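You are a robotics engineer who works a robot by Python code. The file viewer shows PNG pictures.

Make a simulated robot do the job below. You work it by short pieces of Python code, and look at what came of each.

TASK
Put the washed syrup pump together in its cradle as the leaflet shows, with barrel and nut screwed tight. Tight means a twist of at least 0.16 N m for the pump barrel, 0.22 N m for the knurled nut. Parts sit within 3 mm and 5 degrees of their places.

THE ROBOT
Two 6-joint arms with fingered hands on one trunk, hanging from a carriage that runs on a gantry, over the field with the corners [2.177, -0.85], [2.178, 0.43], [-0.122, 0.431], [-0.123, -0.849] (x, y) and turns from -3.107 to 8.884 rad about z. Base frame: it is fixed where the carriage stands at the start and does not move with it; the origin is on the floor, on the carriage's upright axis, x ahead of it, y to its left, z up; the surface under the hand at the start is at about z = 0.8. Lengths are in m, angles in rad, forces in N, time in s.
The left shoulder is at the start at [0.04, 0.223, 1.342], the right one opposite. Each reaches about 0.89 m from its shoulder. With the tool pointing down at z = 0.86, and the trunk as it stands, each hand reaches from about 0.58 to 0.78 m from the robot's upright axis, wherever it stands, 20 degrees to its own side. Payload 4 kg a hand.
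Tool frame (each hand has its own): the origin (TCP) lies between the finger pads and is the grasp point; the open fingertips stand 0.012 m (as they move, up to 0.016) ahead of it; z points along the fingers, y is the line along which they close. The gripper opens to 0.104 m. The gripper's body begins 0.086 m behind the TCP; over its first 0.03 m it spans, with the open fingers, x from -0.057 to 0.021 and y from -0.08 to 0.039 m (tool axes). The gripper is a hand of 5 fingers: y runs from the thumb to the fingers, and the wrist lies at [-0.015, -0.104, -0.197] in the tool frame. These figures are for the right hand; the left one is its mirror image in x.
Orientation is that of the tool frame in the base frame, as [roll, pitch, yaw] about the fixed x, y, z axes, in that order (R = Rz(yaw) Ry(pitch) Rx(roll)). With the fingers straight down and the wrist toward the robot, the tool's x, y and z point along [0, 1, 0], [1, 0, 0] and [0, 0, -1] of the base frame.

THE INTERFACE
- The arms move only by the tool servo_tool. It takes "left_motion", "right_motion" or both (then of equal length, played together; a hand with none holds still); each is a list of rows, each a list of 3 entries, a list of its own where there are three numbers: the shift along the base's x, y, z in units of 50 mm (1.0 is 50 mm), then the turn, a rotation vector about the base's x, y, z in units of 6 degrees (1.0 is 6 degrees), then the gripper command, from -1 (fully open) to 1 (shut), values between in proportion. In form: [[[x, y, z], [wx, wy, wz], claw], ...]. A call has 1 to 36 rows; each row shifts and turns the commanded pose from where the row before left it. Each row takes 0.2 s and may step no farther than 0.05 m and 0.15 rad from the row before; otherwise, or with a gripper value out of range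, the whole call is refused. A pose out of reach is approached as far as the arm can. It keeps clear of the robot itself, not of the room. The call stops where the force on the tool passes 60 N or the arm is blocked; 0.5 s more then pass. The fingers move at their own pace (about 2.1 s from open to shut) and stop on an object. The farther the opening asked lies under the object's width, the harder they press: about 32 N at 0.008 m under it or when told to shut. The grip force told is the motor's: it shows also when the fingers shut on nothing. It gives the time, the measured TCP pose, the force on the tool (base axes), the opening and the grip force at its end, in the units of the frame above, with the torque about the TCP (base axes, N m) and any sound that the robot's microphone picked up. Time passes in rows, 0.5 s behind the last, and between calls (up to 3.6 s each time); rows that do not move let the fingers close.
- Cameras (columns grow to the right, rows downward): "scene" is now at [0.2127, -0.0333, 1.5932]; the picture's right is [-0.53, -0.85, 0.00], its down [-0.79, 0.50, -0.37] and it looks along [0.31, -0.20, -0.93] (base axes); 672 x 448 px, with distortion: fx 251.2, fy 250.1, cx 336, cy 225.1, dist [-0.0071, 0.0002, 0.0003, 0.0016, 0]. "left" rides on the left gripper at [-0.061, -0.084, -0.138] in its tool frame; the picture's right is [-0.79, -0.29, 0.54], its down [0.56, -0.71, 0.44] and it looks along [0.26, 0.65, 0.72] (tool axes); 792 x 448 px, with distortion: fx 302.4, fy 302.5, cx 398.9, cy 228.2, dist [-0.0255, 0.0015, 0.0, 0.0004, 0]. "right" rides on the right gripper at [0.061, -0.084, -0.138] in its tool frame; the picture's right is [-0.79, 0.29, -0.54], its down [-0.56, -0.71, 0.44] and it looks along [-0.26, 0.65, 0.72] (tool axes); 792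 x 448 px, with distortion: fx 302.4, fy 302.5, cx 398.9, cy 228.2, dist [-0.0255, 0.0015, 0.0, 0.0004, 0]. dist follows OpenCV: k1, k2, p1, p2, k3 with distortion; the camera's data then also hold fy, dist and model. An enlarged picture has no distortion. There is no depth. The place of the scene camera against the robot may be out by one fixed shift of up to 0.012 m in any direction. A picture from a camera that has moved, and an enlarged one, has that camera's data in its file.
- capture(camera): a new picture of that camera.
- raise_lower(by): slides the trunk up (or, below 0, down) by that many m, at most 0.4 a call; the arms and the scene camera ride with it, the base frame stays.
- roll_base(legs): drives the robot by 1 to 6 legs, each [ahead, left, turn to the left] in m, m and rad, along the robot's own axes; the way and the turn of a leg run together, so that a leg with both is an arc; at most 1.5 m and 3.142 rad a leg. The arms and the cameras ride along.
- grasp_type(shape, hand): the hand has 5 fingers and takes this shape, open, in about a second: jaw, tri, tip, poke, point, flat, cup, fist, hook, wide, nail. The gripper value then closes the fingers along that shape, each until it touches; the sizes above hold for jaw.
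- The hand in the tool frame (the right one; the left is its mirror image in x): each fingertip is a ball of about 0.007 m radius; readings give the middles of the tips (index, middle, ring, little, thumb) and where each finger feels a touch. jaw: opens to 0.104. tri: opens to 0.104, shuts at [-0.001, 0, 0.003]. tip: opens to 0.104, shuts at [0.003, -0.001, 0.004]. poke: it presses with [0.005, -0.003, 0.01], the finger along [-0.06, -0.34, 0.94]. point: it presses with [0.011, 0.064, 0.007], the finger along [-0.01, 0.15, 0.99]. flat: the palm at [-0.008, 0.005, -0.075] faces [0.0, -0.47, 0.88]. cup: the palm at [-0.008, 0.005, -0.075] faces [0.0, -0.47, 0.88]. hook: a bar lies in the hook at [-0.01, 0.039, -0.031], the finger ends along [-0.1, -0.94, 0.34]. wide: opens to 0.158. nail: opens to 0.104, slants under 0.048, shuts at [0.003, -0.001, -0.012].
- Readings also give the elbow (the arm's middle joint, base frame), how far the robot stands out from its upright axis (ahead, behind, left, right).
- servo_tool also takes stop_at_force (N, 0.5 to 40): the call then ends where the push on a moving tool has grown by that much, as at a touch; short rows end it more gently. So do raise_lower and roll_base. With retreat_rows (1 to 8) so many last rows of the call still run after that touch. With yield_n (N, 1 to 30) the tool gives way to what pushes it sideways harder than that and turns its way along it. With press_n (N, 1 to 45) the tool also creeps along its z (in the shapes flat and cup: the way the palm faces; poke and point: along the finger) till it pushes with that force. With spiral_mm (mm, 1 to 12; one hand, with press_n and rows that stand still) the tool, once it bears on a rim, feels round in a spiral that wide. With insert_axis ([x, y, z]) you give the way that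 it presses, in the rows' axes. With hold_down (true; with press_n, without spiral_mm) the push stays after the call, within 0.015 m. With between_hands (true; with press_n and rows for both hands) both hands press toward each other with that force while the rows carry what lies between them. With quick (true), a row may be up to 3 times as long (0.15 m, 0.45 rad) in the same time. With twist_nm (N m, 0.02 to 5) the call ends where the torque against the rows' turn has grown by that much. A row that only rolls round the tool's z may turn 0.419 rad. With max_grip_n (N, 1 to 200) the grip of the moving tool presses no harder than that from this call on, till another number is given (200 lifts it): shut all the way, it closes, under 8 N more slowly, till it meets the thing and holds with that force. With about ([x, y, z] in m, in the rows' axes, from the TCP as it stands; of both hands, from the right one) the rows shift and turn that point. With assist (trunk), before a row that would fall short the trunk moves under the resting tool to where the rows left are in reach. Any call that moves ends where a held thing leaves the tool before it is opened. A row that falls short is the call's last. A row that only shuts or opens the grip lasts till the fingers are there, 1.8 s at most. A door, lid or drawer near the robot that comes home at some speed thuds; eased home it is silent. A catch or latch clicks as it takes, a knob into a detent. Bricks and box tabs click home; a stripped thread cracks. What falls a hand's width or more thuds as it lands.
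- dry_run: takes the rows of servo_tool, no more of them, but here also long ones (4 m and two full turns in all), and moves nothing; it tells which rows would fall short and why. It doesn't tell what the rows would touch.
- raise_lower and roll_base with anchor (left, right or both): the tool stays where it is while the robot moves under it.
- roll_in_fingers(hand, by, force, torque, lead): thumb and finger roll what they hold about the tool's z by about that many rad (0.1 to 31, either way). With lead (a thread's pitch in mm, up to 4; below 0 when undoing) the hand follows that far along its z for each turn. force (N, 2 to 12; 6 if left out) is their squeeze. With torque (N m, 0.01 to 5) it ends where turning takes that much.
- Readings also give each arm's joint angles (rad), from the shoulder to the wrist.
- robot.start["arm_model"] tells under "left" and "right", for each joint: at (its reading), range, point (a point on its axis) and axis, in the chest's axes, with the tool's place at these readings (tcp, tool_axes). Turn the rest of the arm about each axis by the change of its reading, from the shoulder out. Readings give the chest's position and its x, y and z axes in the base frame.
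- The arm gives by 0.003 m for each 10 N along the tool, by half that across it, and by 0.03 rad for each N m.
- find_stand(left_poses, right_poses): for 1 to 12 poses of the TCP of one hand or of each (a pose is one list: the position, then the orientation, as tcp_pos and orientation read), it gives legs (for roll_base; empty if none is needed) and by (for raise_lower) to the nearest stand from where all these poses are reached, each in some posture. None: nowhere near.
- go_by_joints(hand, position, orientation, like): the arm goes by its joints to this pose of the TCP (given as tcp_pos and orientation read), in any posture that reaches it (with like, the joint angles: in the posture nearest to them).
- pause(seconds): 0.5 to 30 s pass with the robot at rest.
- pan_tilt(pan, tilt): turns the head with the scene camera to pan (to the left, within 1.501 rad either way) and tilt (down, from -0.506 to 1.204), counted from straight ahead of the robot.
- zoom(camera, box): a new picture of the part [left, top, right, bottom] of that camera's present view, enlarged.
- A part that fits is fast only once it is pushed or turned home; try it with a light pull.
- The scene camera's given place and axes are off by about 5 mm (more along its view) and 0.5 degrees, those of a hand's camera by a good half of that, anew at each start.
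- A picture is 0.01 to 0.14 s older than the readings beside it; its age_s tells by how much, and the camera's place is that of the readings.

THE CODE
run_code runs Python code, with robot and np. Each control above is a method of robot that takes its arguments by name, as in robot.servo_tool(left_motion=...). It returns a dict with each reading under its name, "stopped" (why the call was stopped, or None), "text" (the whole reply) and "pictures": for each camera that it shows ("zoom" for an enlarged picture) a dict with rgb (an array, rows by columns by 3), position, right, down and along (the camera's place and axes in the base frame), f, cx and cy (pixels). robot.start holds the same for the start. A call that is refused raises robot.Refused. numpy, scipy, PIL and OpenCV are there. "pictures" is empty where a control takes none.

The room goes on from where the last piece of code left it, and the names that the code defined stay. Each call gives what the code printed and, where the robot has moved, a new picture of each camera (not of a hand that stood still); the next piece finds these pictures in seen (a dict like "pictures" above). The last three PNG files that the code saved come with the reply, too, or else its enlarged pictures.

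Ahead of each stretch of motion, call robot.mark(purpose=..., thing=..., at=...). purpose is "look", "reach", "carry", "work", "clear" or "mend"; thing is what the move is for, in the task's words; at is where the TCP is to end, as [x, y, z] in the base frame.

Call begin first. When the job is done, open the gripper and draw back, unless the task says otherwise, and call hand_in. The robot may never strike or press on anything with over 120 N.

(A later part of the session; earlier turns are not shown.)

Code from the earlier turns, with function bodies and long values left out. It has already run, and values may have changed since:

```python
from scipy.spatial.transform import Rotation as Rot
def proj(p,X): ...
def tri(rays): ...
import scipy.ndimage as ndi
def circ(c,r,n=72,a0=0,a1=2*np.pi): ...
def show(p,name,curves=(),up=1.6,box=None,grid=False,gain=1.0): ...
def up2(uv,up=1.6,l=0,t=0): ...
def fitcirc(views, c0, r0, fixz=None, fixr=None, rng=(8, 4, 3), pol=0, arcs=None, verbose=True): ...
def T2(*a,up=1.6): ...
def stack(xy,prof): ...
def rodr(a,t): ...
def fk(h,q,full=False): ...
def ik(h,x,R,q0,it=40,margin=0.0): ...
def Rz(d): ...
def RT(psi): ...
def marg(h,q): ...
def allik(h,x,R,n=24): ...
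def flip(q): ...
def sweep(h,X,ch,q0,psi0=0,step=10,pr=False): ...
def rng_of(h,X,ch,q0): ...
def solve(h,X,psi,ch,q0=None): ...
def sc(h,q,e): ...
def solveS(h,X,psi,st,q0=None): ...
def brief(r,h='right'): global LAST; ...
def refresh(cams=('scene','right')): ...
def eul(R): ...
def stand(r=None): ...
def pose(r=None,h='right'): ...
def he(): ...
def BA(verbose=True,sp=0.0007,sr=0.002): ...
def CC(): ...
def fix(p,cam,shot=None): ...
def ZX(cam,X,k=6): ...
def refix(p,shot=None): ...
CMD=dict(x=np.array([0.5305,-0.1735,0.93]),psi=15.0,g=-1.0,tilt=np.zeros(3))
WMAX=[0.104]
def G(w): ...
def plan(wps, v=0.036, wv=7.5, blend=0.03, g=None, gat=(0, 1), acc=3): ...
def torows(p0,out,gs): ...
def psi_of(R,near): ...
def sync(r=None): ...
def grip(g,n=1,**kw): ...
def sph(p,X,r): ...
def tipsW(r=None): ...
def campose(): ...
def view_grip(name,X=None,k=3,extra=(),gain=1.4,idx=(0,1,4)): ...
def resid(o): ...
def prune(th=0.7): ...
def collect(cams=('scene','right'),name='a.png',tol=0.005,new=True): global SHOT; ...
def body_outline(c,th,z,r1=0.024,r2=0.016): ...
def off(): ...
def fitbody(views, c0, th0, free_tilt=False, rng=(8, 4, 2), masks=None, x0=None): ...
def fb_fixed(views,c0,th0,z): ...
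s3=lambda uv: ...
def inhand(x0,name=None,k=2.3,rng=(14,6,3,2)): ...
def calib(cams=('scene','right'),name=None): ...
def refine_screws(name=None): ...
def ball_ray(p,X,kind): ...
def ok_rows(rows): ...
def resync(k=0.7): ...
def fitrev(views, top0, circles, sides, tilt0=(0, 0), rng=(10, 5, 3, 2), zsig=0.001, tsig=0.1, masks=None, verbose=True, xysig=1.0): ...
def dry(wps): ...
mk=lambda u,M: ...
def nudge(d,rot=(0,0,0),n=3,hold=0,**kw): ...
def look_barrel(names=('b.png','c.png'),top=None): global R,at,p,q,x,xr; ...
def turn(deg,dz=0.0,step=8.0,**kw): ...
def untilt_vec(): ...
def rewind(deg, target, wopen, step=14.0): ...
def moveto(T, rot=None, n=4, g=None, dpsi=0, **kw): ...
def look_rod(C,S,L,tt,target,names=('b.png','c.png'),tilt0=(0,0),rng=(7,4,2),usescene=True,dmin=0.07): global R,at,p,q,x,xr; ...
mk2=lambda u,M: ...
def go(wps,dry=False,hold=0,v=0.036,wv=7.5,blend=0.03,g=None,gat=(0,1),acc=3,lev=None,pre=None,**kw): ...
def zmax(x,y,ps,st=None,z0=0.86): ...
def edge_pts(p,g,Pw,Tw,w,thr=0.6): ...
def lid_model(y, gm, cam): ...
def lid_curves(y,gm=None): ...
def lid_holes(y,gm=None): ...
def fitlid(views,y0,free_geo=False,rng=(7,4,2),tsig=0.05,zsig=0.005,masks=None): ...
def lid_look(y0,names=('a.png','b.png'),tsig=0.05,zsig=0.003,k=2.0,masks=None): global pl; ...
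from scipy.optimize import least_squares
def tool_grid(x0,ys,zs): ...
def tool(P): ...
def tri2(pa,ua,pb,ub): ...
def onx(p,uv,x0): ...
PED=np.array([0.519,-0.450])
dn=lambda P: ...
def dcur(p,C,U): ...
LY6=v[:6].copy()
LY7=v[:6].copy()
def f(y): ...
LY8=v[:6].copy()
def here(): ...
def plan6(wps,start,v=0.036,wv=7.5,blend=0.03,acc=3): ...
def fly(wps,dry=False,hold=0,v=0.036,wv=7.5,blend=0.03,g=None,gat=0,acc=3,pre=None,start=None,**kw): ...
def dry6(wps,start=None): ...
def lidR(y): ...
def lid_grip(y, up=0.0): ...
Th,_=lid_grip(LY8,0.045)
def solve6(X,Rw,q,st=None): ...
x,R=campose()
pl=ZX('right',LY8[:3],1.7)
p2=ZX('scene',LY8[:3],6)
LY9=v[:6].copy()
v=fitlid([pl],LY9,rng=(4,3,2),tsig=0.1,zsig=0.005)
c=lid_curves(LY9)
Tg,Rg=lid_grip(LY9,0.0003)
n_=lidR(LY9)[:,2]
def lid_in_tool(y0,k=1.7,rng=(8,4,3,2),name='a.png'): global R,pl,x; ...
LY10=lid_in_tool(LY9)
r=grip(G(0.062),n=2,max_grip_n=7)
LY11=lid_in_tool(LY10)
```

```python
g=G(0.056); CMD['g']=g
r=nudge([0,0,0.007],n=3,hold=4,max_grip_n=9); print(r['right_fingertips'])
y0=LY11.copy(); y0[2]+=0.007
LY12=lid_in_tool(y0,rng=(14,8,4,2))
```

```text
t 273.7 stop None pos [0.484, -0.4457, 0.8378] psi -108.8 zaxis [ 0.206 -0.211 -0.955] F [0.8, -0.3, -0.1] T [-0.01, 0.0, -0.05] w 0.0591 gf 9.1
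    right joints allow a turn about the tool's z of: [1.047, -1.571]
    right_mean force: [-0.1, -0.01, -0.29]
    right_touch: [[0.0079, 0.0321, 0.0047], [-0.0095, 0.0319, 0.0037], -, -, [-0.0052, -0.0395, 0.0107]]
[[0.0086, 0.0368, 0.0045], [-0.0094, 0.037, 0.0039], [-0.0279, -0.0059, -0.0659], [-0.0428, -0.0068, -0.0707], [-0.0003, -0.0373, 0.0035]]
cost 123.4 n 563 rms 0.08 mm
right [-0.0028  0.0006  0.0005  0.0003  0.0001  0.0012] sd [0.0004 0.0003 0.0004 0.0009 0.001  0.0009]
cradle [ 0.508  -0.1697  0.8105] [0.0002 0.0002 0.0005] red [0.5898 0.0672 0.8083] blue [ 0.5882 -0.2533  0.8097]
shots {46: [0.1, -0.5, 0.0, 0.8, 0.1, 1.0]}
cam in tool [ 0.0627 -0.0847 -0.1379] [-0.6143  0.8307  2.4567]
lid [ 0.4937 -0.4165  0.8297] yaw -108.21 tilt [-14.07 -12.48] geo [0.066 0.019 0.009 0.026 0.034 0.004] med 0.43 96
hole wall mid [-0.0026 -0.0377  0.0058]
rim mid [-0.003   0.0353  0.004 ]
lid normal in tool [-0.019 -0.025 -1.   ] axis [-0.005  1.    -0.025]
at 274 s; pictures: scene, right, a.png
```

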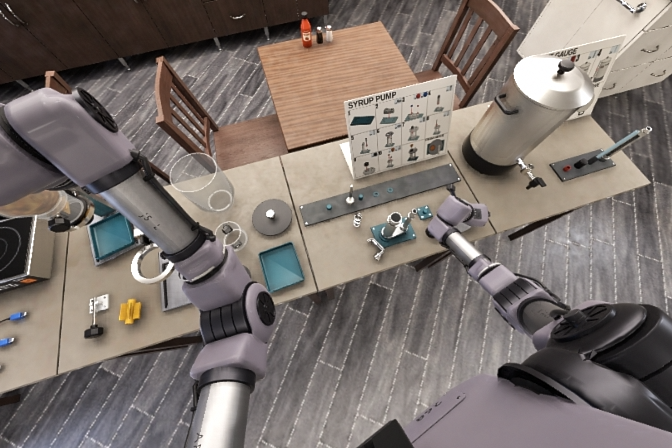

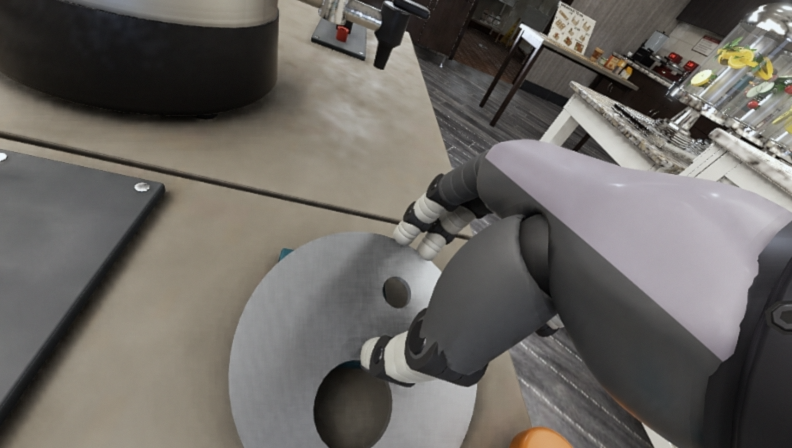

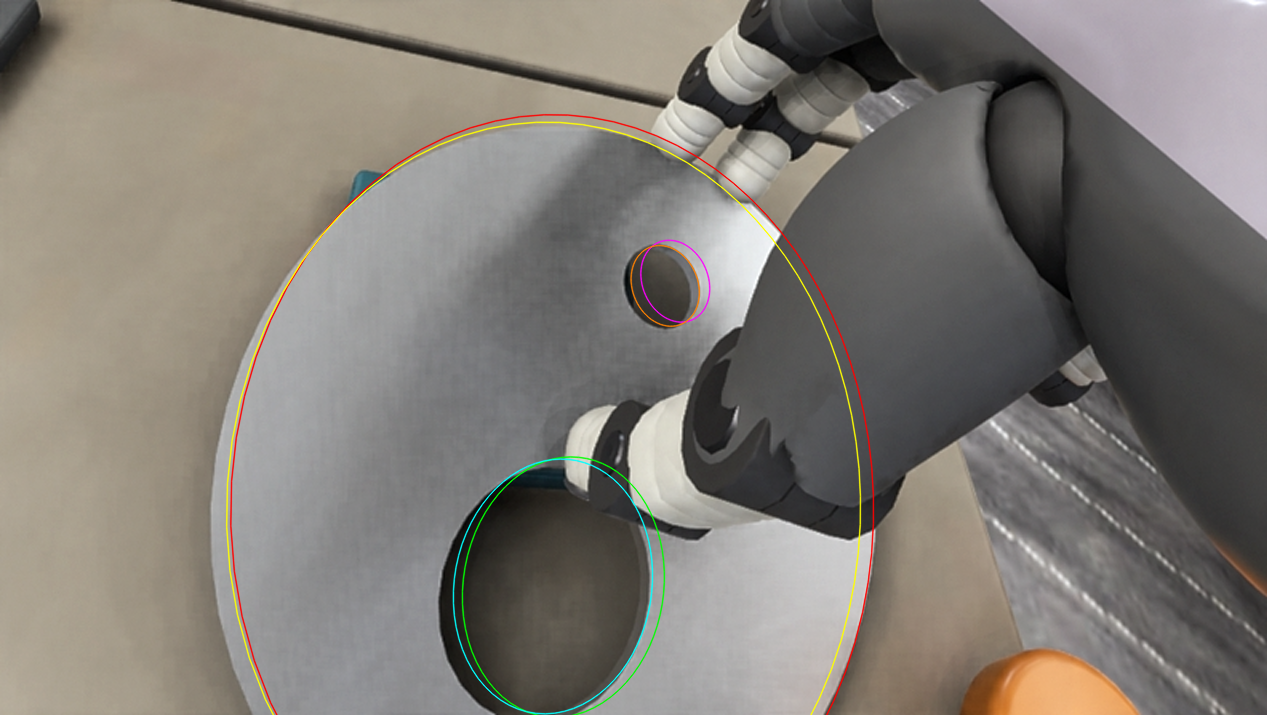

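```python
rim=np.array([(212,520),(222,410),(262,315),(330,225),(400,165),(480,131),(560,123),(630,138),(760,215),(240,660),(875,600),(860,660)])/1.6
hole=np.array([(440,600),(455,540),(500,485),(545,468),(455,680),(648,560),(645,620),(610,685)])/1.6
small=np.array([(625,280),(640,252),(665,245),(695,275),(697,305),(668,328),(637,312)])/1.6
def f(y):
    c=lid_curves(y); return np.concatenate([dcur(pl,c[0],rim),dcur(pl,c[1],hole),dcur(pl,c[2],small)])
s=least_squares(f,LY12,x_scale=[1e-3]*3+[1,0.02,0.02],loss='soft_l1'); print(s.cost,s.x)
v=fitlid([pl],s.x,rng=(4,3,2),tsig=0.2,zsig=0.01); LY13=v[:6].copy(); Rm=lidR(LY13)
for nm,P in(('hole wall mid',[0.0-0.007,0,-0.002]),('rim mid',[0.066,0,-0.002])): print(nm,(R.T@(LY13[:3]+Rm@P-x)).round(4))
print(R.T@Rm[:,2])
pc=circ([*PED,0.8243],0.03)
for y in(LY9,LY11,LY13,LY6,LY7):
    c=lid_curves(y); Rm=lidR(y); dd=(pc-y[:3])@Rm[:,2]+0.004; print('low',c[3][c[3][:,2].argmin()].round(4),'stand edge to lid bottom',dd.max().round(4))
show(pl,'a.png',lid_curves(LY13),gain=1.15)
r=brief(robot.pause(seconds=3)); print(r['text'])
```

```text
20.840286718492283 [   0.4959   -0.4159    0.8266 -108.5344   -0.2568   -0.0942]
lid [ 0.4961 -0.416   0.8261] yaw -107.99 tilt [-15.77  -6.11] geo [0.066 0.019 0.009 0.026 0.034 0.004] med 0.26 173
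hole wall mid [-0.0018 -0.0392  0.0101]
rim mid [-0.0006  0.0335  0.0039]
[ 0.0764 -0.0864 -0.9933]
low [ 0.4503 -0.3759  0.8017] stand edge to lid bottom 0.0007
low [ 0.4535 -0.3707  0.8021] stand edge to lid bottom -0.0002
low [ 0.4749 -0.3578  0.803 ] stand edge to lid bottom -0.0006
low [ 0.4735 -0.4045  0.801 ] stand edge to lid bottom -0.005
low [ 0.486  -0.3956  0.803 ] stand edge to lid bottom -0.0074
t 276.7 stop None pos [0.484, -0.4457, 0.8378] psi -108.8 zaxis [ 0.206 -0.211 -0.955] F [0.4, 0.1, 0.0] T [-0.01, 0.0, 0.02] w 0.0588 gf 9.2
    right_mean force: [-0.13, -0.12, -0.13]
    right_touch: [[0.0081, 0.0315, 0.0053], [-0.0089, 0.0321, 0.0039], -, -, [-0.0054, -0.0392, 0.011]]
clock: 276.7
left_tcp_pos: [0.596, 0.3937, 1.3121]
left_orientation: [-3.14, 0.0, 1.832]
left_force: [-0.4, 1.2, 0.0]
left_mean force: [0.09, 0.07, 0.01]
left_torque: [-0.01, 0.01, -0.02]
left_width: 0.1036
left_finger_force: 0.0
left_shape: jaw
left_fingertips: [[-0.0111, 0.058, 0.0025], [0.0105, 0.0585, 0.0035], [0.031, 0.0592, -0.0001], [0.0547, 0.0557, -0.0186], [0.0003, -0.058, 0.0018]]
left_joint angles: [0.899, -0.377, 0.0, 1.663, -0.387, -1.911, -0.037]
left_elbow: [0.3217, 0.2715, 1.2659]
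right_tcp_pos: [0.484, -0.4457, 0.8378]
right_orientation: [2.998, -0.264, -0.291]
right_force: [0.4, 0.1, 0.0]
right_mean force: [-0.13, -0.12, -0.13]
right_torque: [-0.01, 0.0, 0.02]
right_width: 0.0588
right_finger_force: 9.2
right_shape: tri
right_fingertips: [[0.0086, 0.0368, 0.0045], [-0.0094, 0.037, 0.0039], [-0.0279, -0.0059, -0.0659], [-0.0428, -0.0068, -0.0707], [-0.0003, -0.0373, 0.0035]]
right_touch: [[0.0081, 0.0315, 0.0053], [-0.0089, 0.0321, 0.0039], -, -, [-0.0054, -0.0392, 0.011]]
right_joint angles: [-0.117, 0.471, 0.0, 1.14, -0.325, -1.3, 2.36]
right_elbow: [0.1791, -0.2569, 1.1346]
trunk travel left (down, up): [-0.777, 0.023]
robot x, y, heading: [0.0495, 0.1023, 0.261]
stands out: [0.682, 0.094, 0.295, 0.688]
chest position: [0.0494, 0.1004, 1.4425]
chest axes: [[0.9661, 0.2582, 0.0], [-0.2582, 0.9661, 0.0], [0.0, 0.0, 1.0]]
head pan, tilt: [-0.564, 1.19]
at 277 s; pictures: scene, a.png
```

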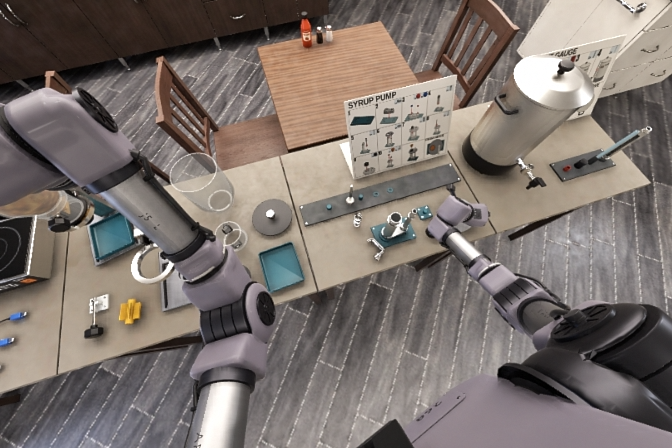

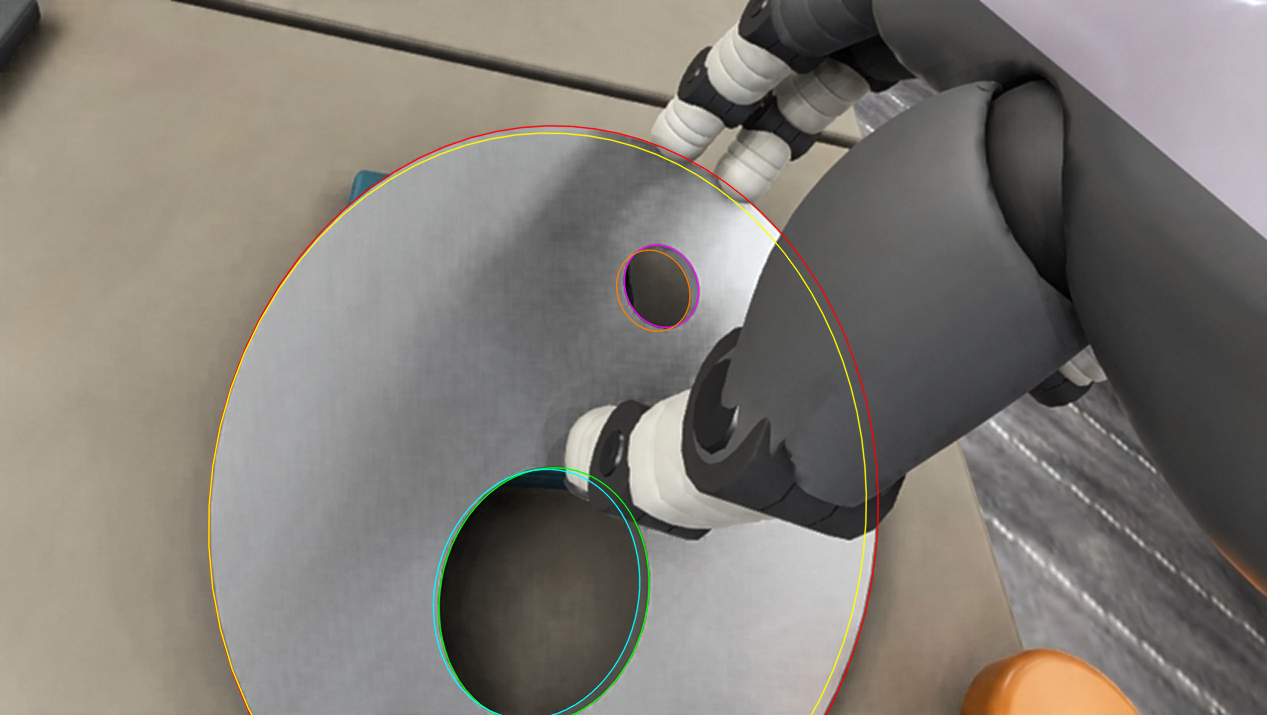

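```python
ZB=0.0018
x,R=here()
r=fly([(x+R@[0,-0.001,0.004],R)],v=0.002,acc=1,g=G(0.088)); print(r['right_fingertips'])
y0=LY13.copy(); y0[4:]=0.5*(LY13[4:]+LY11[4:])
LY14=lid_in_tool(y0,rng=(20,12,7,4,2)); c=lid_curves(LY14); print('low',c[3][c[3][:,2].argmin()])
```

```text
t 277.8 stop None pos [0.4864, -0.447, 0.8371] psi -108.8 zaxis [ 0.208 -0.207 -0.956] F [-1.0, 0.1, 5.8] T [0.23, -0.06, 0.01] w 0.0755 gf 0.0
    right joints allow a turn about the tool's z of: [1.047, -1.571]
    right_touch: [-, -, -, -, [-0.0006, -0.0429, 0.0086]]
[[0.01, 0.045, 0.0036], [-0.0106, 0.0454, 0.0044], [-0.0275, -0.0061, -0.0632], [-0.0426, -0.0082, -0.0684], [-0.0002, -0.0439, 0.0026]]
cost 124.2 n 572 rms 0.08 mm
right [-0.0028  0.0006  0.0005  0.0003  0.0001  0.0012] sd [0.0004 0.0003 0.0004 0.0009 0.001  0.0009]
cradle [ 0.508  -0.1697  0.8105] [0.0002 0.0002 0.0005] red [0.5898 0.0672 0.8083] blue [ 0.5882 -0.2533  0.8097]
shots {}
cam in tool [ 0.0615 -0.0854 -0.1344] [-0.613   0.8278  2.4571]
lid [ 0.4954 -0.4122  0.8279] yaw -105.23 tilt [-18.97  -7.81] geo [0.066 0.019 0.009 0.026 0.034 0.004] med 0.65 61
hole wall mid [-0.0046 -0.0415  0.0028]
rim mid [ 0.0003  0.0307 -0.0069]
lid normal in tool [ 0.031 -0.136 -0.99 ] axis [ 0.066  0.989 -0.134]
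low [ 0.4719 -0.3566  0.801 ]
at 278 s; pictures: scene, right, a.png
```

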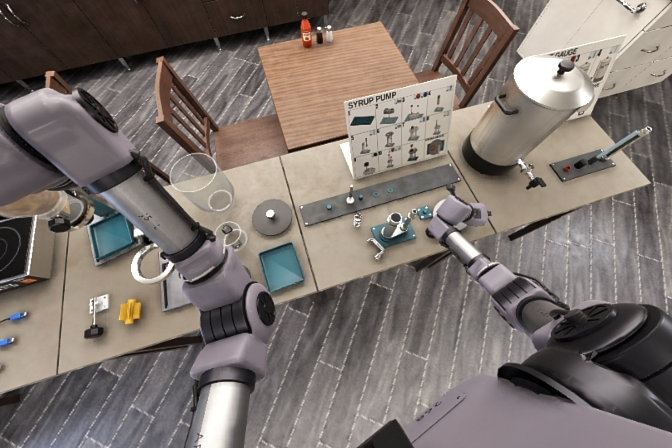

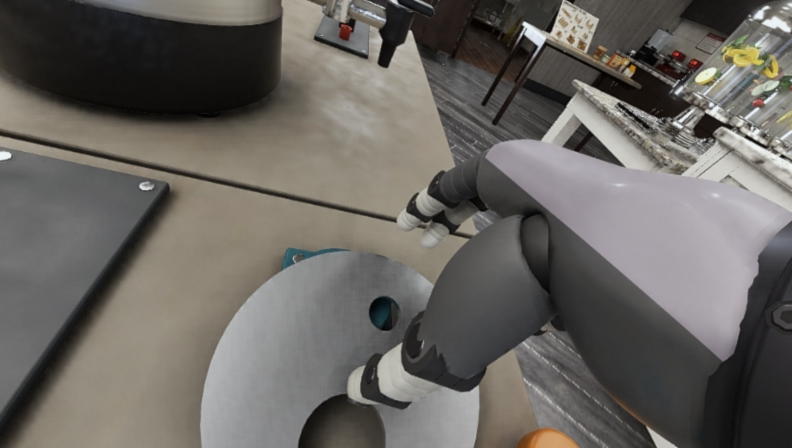

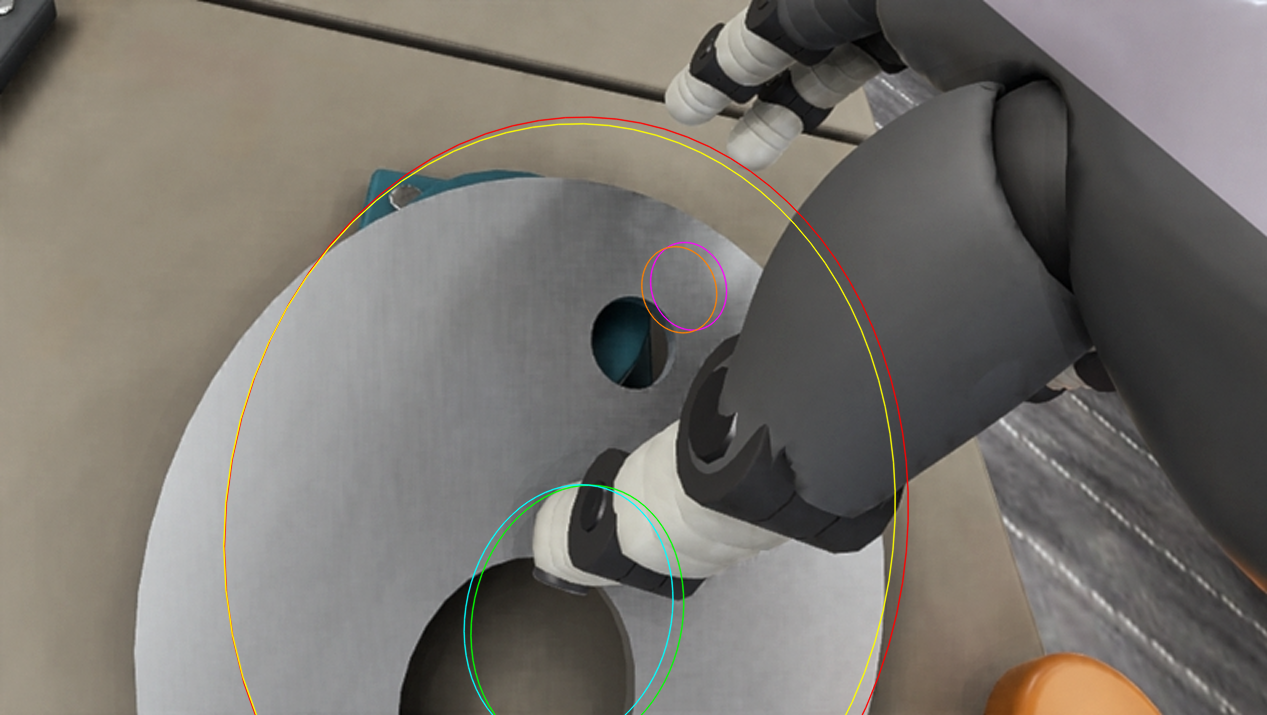

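```python
x,R=here()
r=fly([(x+R@[0,0,-0.010],R),(x+R@[0.002,-0.014,-0.016],R)],v=0.008,acc=1,blend=0.005); print(r['right_fingertips'])
calib(); x,R=campose()
pl=ZX('right',np.array([0.5,-0.408,0.822]),1.6); p2=ZX('scene',np.array([0.5,-0.408,0.822]),6)
def lid_search(views,y0,span=0.012,sy=6):
    # coarse search on edge strength, then the fine fit
    Ms=[]
    for p in views:
        g=ndi.gaussian_filter(np.asarray(p['rgb']).astype(float),(1,1,0)); m=np.sqrt((np.gradient(g,axis=0)**2+np.gradient(g,axis=1)**2).sum(2)); Ms.append(ndi.gaussian_filter(np.minimum(m,10),2.5))
    def sc(y):
        s=0
        for p,m in zip(views,Ms):
            c=lid_curves(y); u=proj(p,np.vstack([c[0][::1],c[1][::2],c[2][::3]])); s+=ndi.map_coordinates(m,[u[:,1],u[:,0]],order=1,cval=1).sum()
        return -s
    from scipy.optimize import differential_evolution
    b=[(y0[0]-span,y0[0]+span),(y0[1]-span,y0[1]+span),(y0[2]-0.006,y0[2]+0.006),(y0[3]-sy,y0[3]+sy),(y0[4]-0.12,y0[4]+0.12),(y0[5]-0.12,y0[5]+0.12)]
    return differential_evolution(sc,b,maxiter=60,popsize=20,seed=1,polish=False).x
y=lid_search([pl],np.array([0.499,-0.407,0.822,-108,-0.22,-0.12]))
v=fitlid([pl],y,rng=(5,3,2),tsig=0.2,zsig=0.01); LY15=v[:6].copy(); c=lid_curves(LY15); print('low',c[3][c[3][:,2].argmin()],lid_holes(LY15))
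show(pl,'a.png',c,gain=1.15); show(p2,'b.png',c[:3],up=2)
```

```text
t 279.2 stop None pos [0.4895, -0.4322, 0.8477] psi -109.0 zaxis [ 0.201 -0.213 -0.956] F [-0.9, -0.2, -0.1] T [0.0, 0.01, 0.01] w 0.0894 gf 0.0
    right joints allow a turn about the tool's z of: [1.047, -1.571]
[[0.0109, 0.0514, 0.0042], [-0.0102, 0.0511, 0.0041], [-0.0269, -0.0067, -0.056], [-0.0414, -0.0099, -0.0621], [-0.0002, -0.0524, 0.0032]]
cost 125.3 n 581 rms 0.08 mm
right [-0.0028  0.0006  0.0005  0.0004  0.0001  0.0012] sd [0.0004 0.0003 0.0004 0.0009 0.001  0.0009]
cradle [ 0.508  -0.1697  0.8105] [0.0002 0.0002 0.0005] red [0.5898 0.0673 0.8083] blue [ 0.5882 -0.2533  0.8097]
shots {51: [0.2, -0.2, 0.2, 0.2, 0.7, 0.4]}
cam in tool [ 0.0618 -0.0848 -0.1362] [-0.6089  0.829   2.4576]
lid [ 0.5054 -0.4016  0.8216] yaw -104.49 tilt [-14.52  -2.09] geo [0.066 0.019 0.009 0.026 0.034 0.004] med 0.34 157
low [ 0.4962 -0.3394  0.801 ] (array([ 0.5121, -0.3782,  0.8116]), array([ 0.4968, -0.4345,  0.8257]))
at 279 s; pictures: scene, right, a.png, b.png
```

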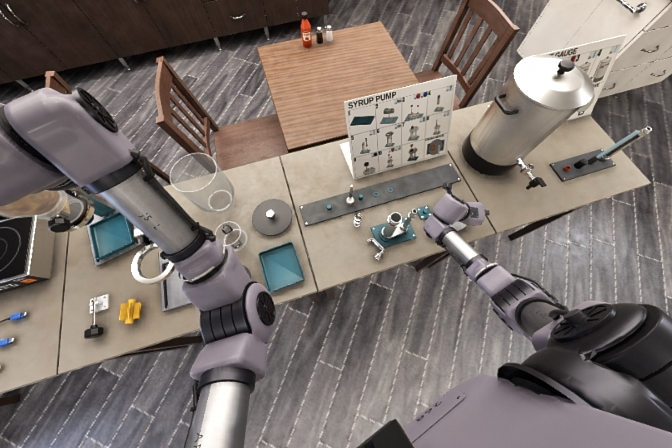

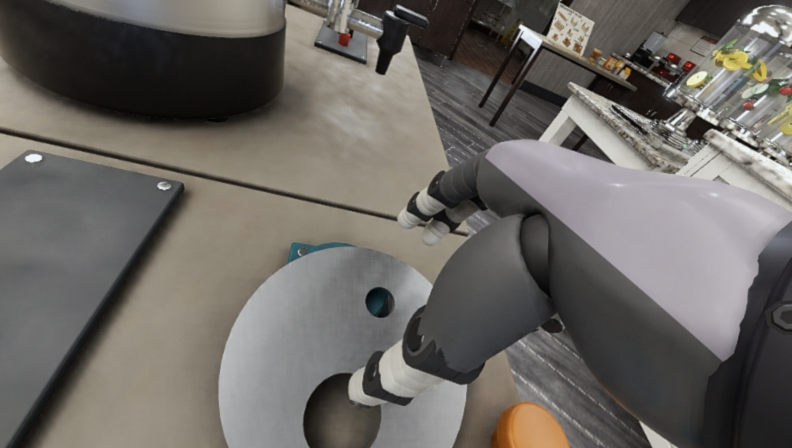

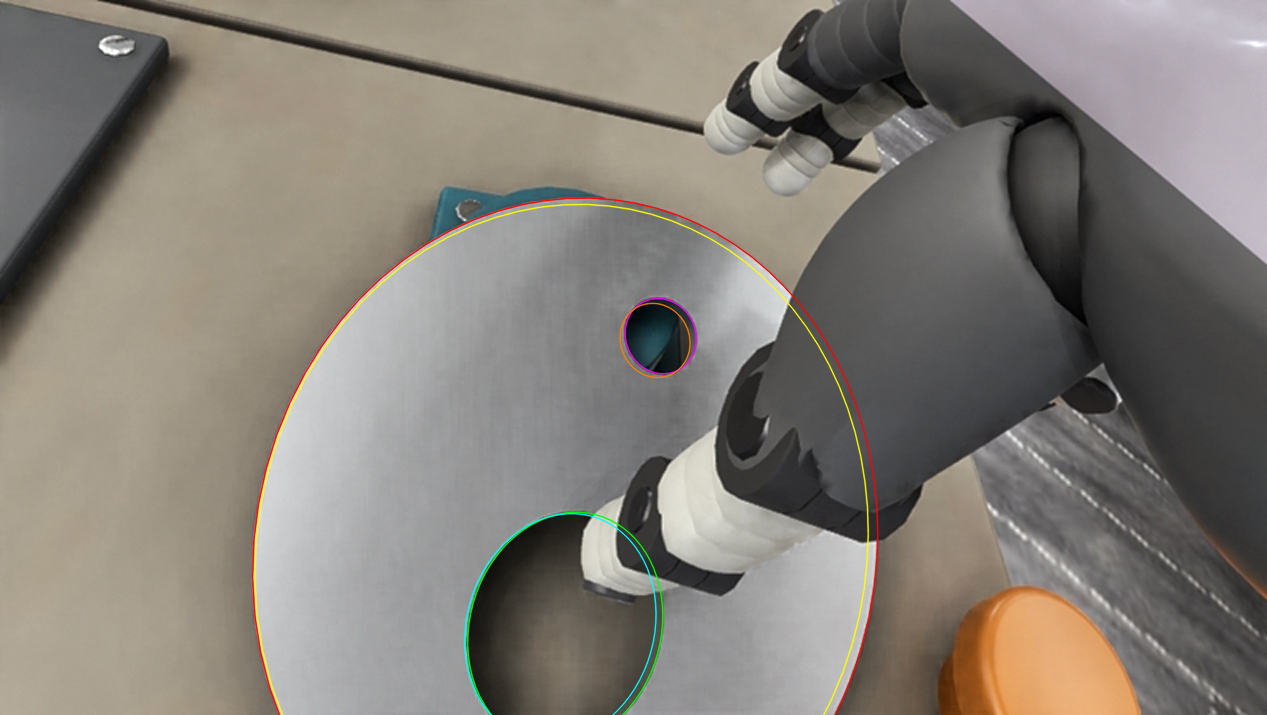

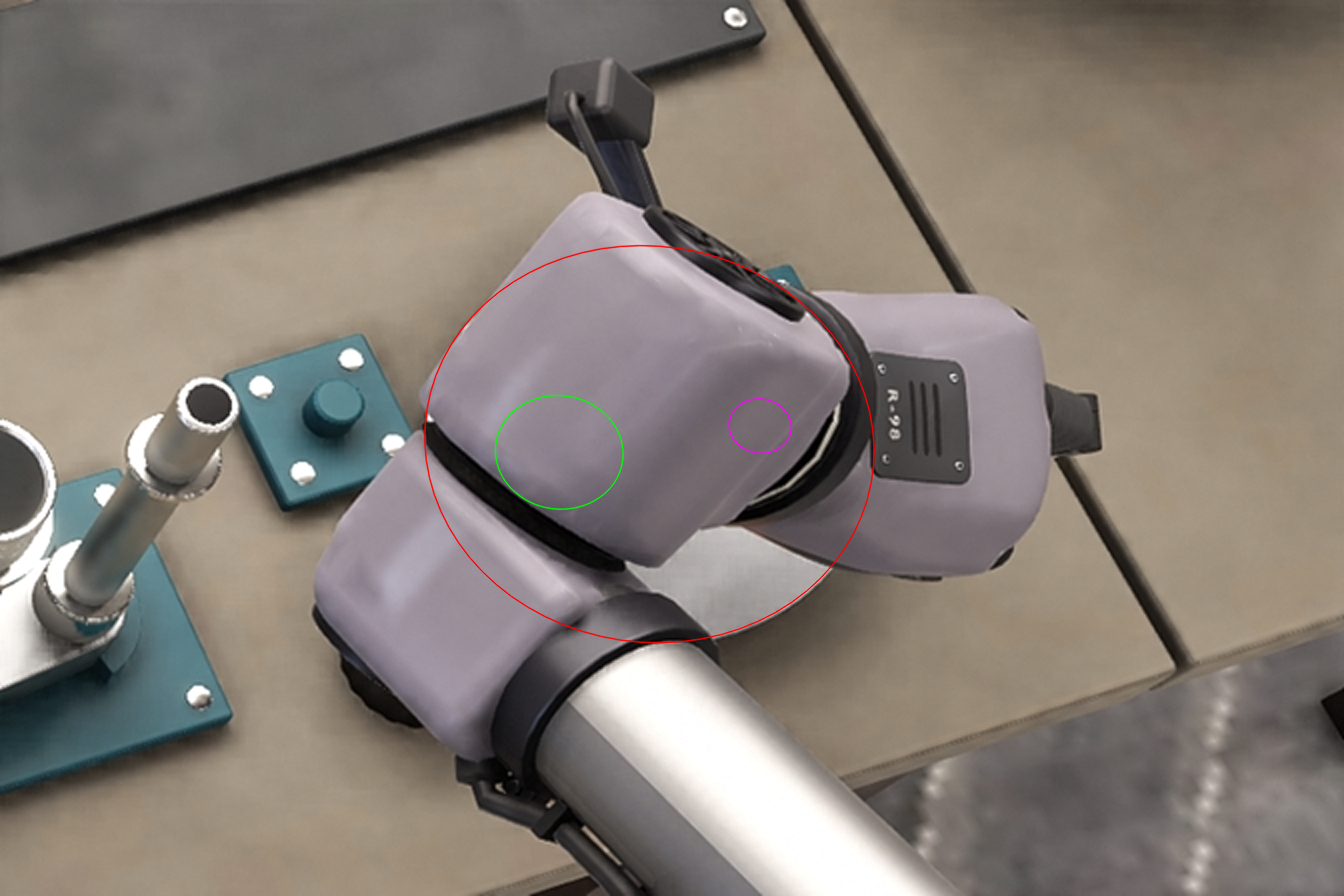

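```python
def lid_grip2(y,zt=0.0010,zf=0.0026):
    Rm=lidR(y); Rt=np.stack([np.cross(Rm[:,0],-Rm[:,2]),Rm[:,0],-Rm[:,2]],1)
    Rt=Rt@Rot.from_rotvec([-(zf-zt)/0.073,0,0]).as_matrix()
    return y[:3]+Rm@[0.0295,0,-0.002]-Rt@[-0.0005,0,(zt+zf)/2],Rt
Tg,Rg=lid_grip2(LY15); Rm=lidR(LY15); print(Rg.T@(LY15[:3]+Rm@[-0.007,0,-0.002]-Tg),Rg.T@(LY15[:3]+Rm@[0.066,0,-0.002]-Tg))
x,R=here(); print('now above',(x-Tg)@Rm)
robot.mark(purpose="mend",thing="lid",at=[float(t) for t in Tg])
r=fly([(Tg+0.017*Rm[:,2],Rg),(Tg,Rg)],v=0.008,wv=4,blend=0.004,acc=2,hold=1); print(r['right_fingertips'])
LY16=lid_in_tool(LY15)
```

```text
[-0.0005 -0.0365  0.001 ] [-0.0005  0.0365  0.0026]
now above [ 0.0086 -0.0048  0.0167]
t 280.8 stop None pos [0.4976, -0.4275, 0.832] psi -105.4 zaxis [ 0.033 -0.269 -0.963] F [0.3, -0.3, -0.1] T [0.0, 0.01, 0.01] w 0.0894 gf 0.0
    right joints allow a turn about the tool's z of: [1.047, -1.92]
[[0.0109, 0.0514, 0.0042], [-0.0102, 0.0511, 0.0041], [-0.0269, -0.0067, -0.056], [-0.0414, -0.0099, -0.0621], [-0.0002, -0.0524, 0.0032]]
cost 125.5 n 585 rms 0.08 mm
right [-0.0028  0.0006  0.0005  0.0004  0.0001  0.0012] sd [0.0004 0.0003 0.0004 0.0009 0.001  0.0009]
cradle [ 0.508  -0.1697  0.8105] [0.0002 0.0002 0.0005] red [0.5898 0.0673 0.8083] blue [ 0.5882 -0.2533  0.8097]
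shots {51: [0.2, -0.2, 0.2, 0.2, 0.7, 0.4]}
cam in tool [ 0.0602 -0.0836 -0.1374] [-0.6127  0.826   2.4599]
lid [ 0.5041 -0.3998  0.822 ] yaw -104.48 tilt [-14.5   -2.17] geo [0.066 0.019 0.009 0.026 0.034 0.004] med 0.38 169
hole wall mid [-0.0003 -0.0367  0.0036]
rim mid [-0.0001  0.0363  0.0049]
lid normal in tool [ 0.001  0.018 -1.   ] axis [0.003 1.    0.018]
at 281 s; pictures: scene, right, a.png
```

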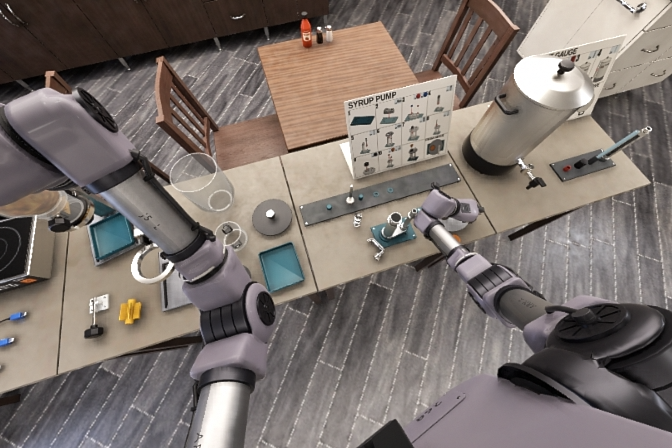

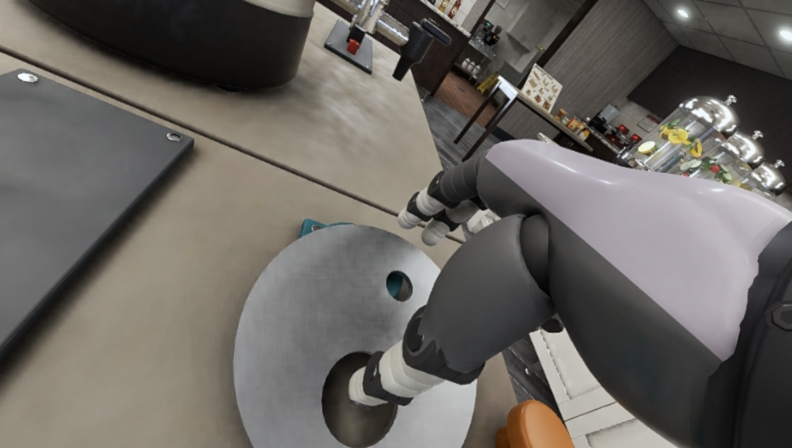

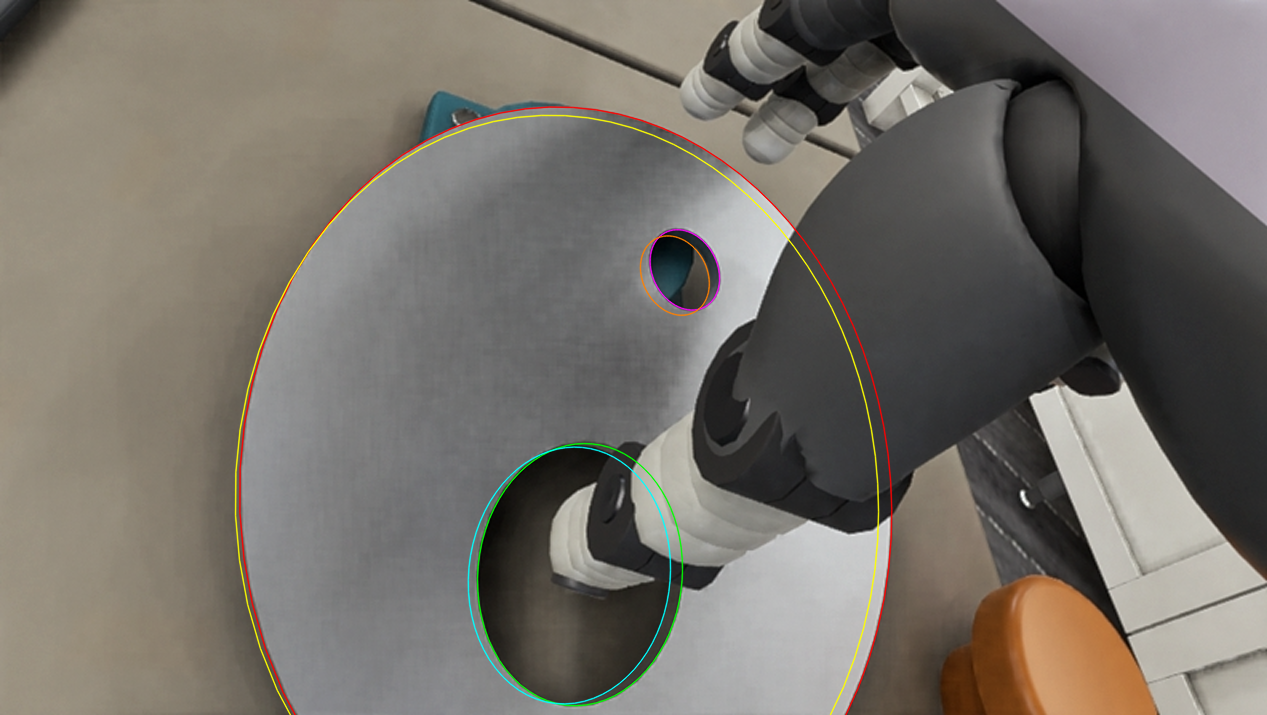

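```python
x,R=here()
r=nudge(R@[0,-0.0002,0.0025],n=2,hold=1)
LY17=lid_in_tool(LY16)
```

```text
t 281.8 stop None pos [0.4969, -0.4283, 0.8282] psi -105.4 zaxis [ 0.033 -0.269 -0.963] F [0.1, -0.4, -0.6] T [-0.05, 0.01, 0.02] w 0.0894 gf 0.1
    right joints allow a turn about the tool's z of: [0.873, -1.745]
cost 125.9 n 590 rms 0.08 mm
right [-0.0028  0.0006  0.0005  0.0004  0.0001  0.0012] sd [0.0004 0.0003 0.0004 0.0009 0.001  0.0009]
cradle [ 0.508  -0.1697  0.8105] [0.0002 0.0002 0.0005] red [0.5898 0.0673 0.8083] blue [ 0.5882 -0.2533  0.8097]
shots {51: [0.2, -0.2, 0.2, 0.2, 0.7, 0.4]}
cam in tool [ 0.062  -0.084  -0.1375] [-0.6128  0.8285  2.4589]
lid [ 0.5053 -0.4004  0.8217] yaw -104.46 tilt [-14.61  -2.27] geo [0.066 0.019 0.009 0.026 0.034 0.004] med 0.3 170
hole wall mid [-0.0001 -0.0365  0.0003]
rim mid [0.0001 0.0365 0.0017]
lid normal in tool [-0.001  0.018 -1.   ] axis [0.003 1.    0.018]
at 282 s; pictures: scene, right, a.png
```

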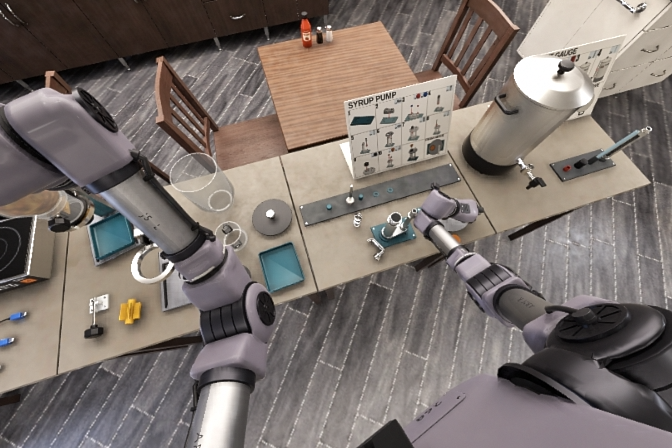

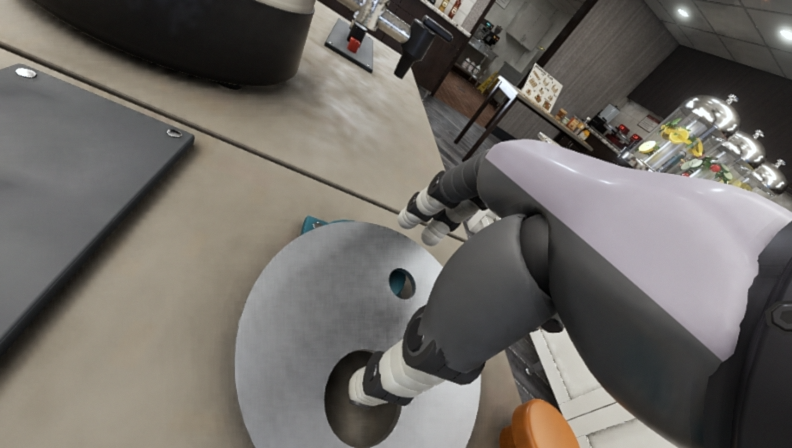

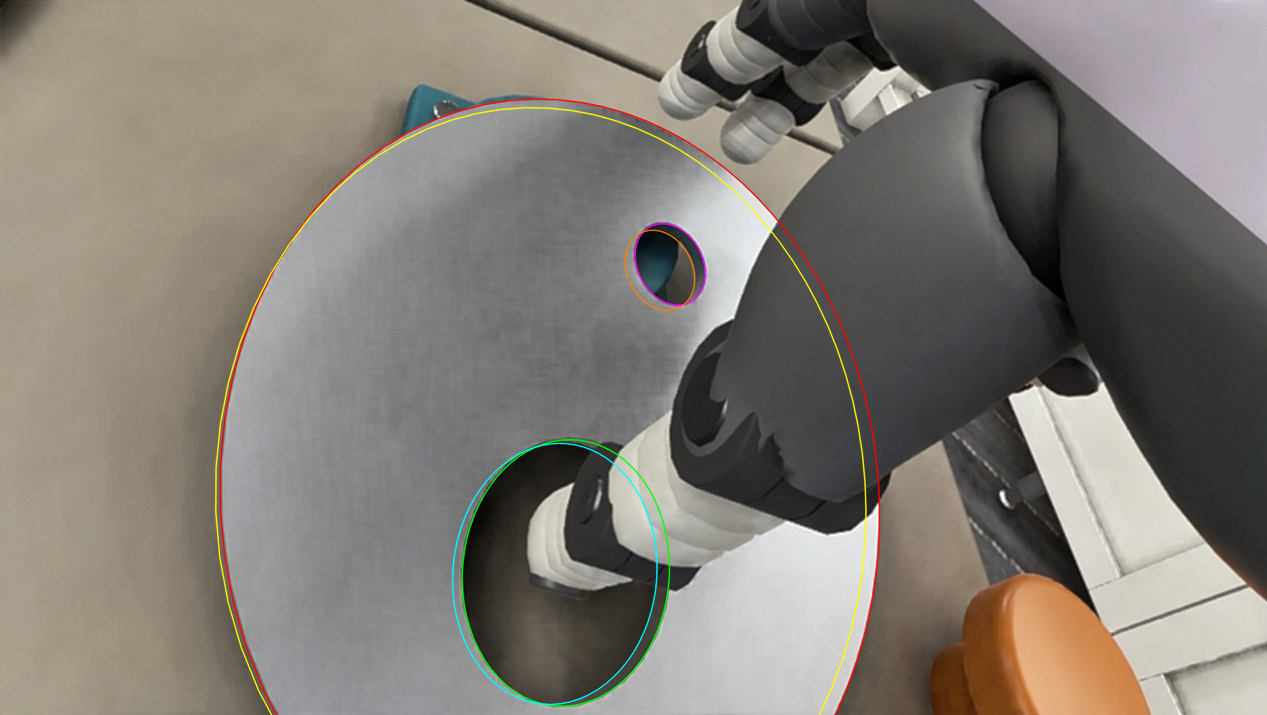

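```python
r=grip(G(0.060),n=3,max_grip_n=6)
LY18=lid_in_tool(LY17)
```

```text
t 283.5 stop None pos [0.4968, -0.4286, 0.828] psi -105.4 zaxis [ 0.033 -0.269 -0.963] F [0.2, -0.2, -0.1] T [-0.01, 0.0, 0.0] w 0.0684 gf 5.7
    right joints allow a turn about the tool's z of: [0.873, -1.745]
    right_mean force: [-0.21, -0.23, -0.12]
    right_touch: [[0.0079, 0.0352, 0.0043], [-0.009, 0.0347, 0.0037], -, -, [-0.0014, -0.0365, 0.0022]]
    tips [[0.0088, 0.0401, 0.0041], [-0.0093, 0.0395, 0.0045], [-0.027, -0.0066, -0.0629], [-0.0417, -0.0088, -0.0677], [0.0003, -0.0426, 0.0031]]
cost 126.6 n 594 rms 0.08 mm
right [-0.0028  0.0006  0.0005  0.0004  0.0001  0.0012] sd [0.0004 0.0003 0.0004 0.0009 0.001  0.0009]
cradle [ 0.508  -0.1697  0.8105] [0.0002 0.0002 0.0005] red [0.5898 0.0673 0.8083] blue [ 0.5882 -0.2533  0.8097]
shots {51: [0.2, -0.2, 0.2, 0.2, 0.7, 0.4]}
cam in tool [ 0.0621 -0.0841 -0.1375] [-0.6132  0.8288  2.459 ]
lid [ 0.5056 -0.4003  0.8217] yaw -104.48 tilt [-14.77  -1.85] geo [0.066 0.019 0.009 0.026 0.034 0.004] med 0.33 167
hole wall mid [ 0.0001 -0.0368  0.0002]
rim mid [0.0004 0.0362 0.0012]
lid normal in tool [ 0.005  0.014 -1.   ] axis [0.004 1.    0.014]
at 283 s; pictures: scene, right, a.png
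```

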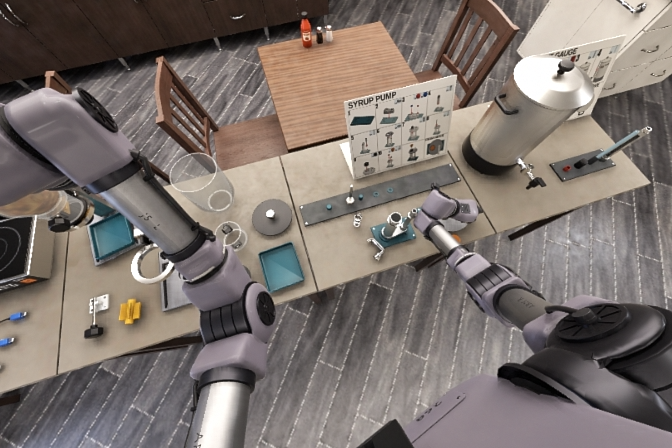

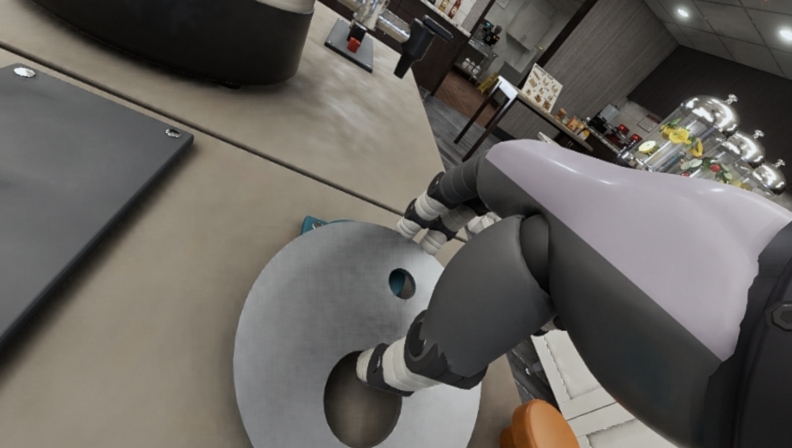

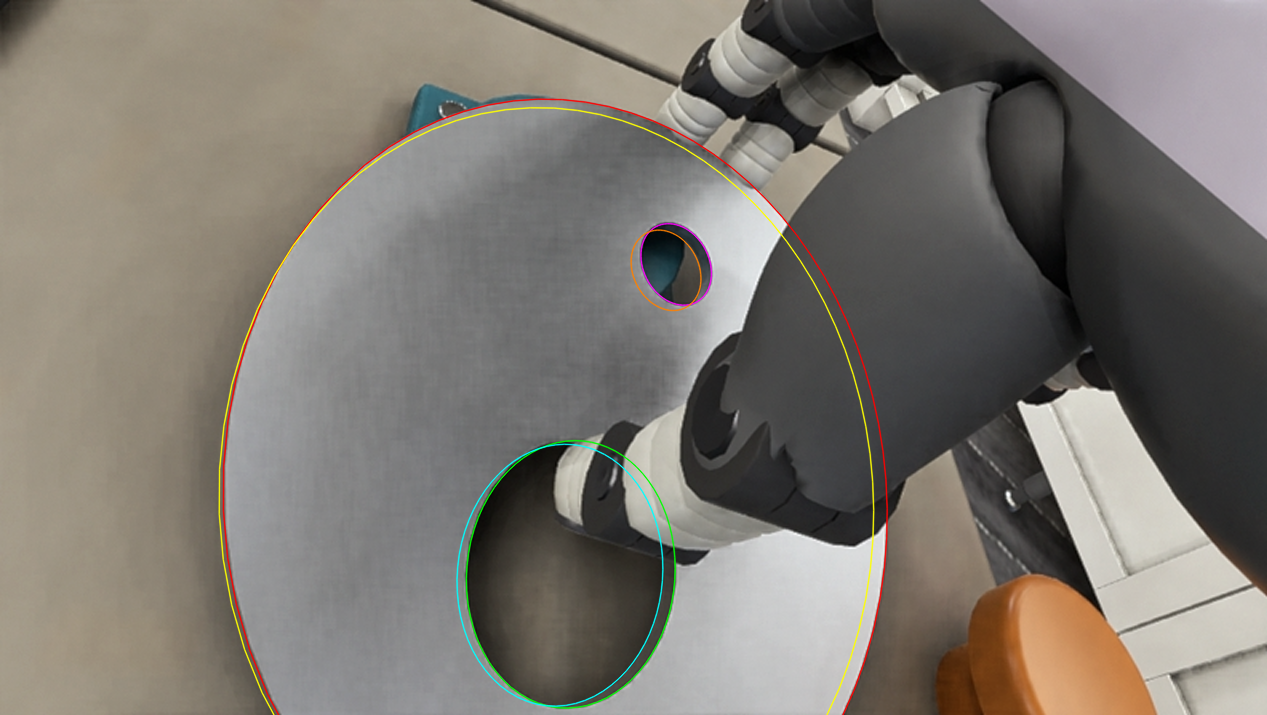

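```python
robot.mark(purpose="carry",thing="lid",at=[0.508,-0.199,0.972])
r=nudge([0,0,0.010],n=4,hold=4); print(r['right_fingertips'])
y0=LY18.copy(); y0[2]+=0.009
calib(); x,R=campose(); pl=ZX('right',y0[:3],1.7); y=lid_search([pl],y0,span=0.005,sy=3)
LY19=lid_in_tool(y,rng=(5,3,2)); c=lid_curves(LY19); print('low',c[3][c[3][:,2].argmin()])
```

```text
t 285.2 stop None pos [0.4967, -0.4289, 0.8372] psi -105.4 zaxis [ 0.033 -0.27  -0.962] F [0.4, 0.1, -0.7] T [-0.04, 0.04, 0.01] w 0.0682 gf 6.2
    right joints allow a turn about the tool's z of: [1.047, -1.92]
    right_mean force: [0.02, -0.07, -1.1]
    right_touch: [[0.0079, 0.0347, 0.0037], [-0.0089, 0.0341, 0.0035], -, -, [-0.0014, -0.0376, 0.0026]]
[[0.0088, 0.0401, 0.0041], [-0.0093, 0.0395, 0.0045], [-0.0267, -0.0044, -0.064], [-0.0438, -0.0081, -0.0699], [0.0003, -0.0426, 0.0031]]
cost 127.2 n 599 rms 0.08 mm
right [-0.0028  0.0006  0.0005  0.0004  0.0001  0.0012] sd [0.0004 0.0003 0.0004 0.0009 0.001  0.0009]
cradle [ 0.508  -0.1697  0.8105] [0.0002 0.0002 0.0005] red [0.5898 0.0673 0.8083] blue [ 0.5882 -0.2533  0.8097]
shots {}
cam in tool [ 0.0625 -0.0857 -0.1384] [-0.6124  0.827   2.4582]
cost 127.6 n 604 rms 0.08 mm
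right [-0.0028  0.0006  0.0005  0.0004  0.0001  0.0012] sd [0.0004 0.0003 0.0004 0.0009 0.001  0.0009]
cradle [ 0.508  -0.1697  0.8105] [0.0002 0.0002 0.0005] red [0.5898 0.0673 0.8083] blue [ 0.5882 -0.2533  0.8097]
shots {}
cam in tool [ 0.0625 -0.0857 -0.1384] [-0.6124  0.827   2.4582]
lid [ 0.5059 -0.3986  0.8307] yaw -104.05 tilt [-15.33  -2.28] geo [0.066 0.019 0.009 0.026 0.034 0.004] med 0.32 170
hole wall mid [-0.0003 -0.037   0.0006]
rim mid [0.0003 0.036  0.0011]
lid normal in tool [-0.005  0.007 -1.   ] axis [0.009 1.    0.007]
low [ 0.4964 -0.3368  0.8093]
at 285 s; pictures: scene, right, a.png
```

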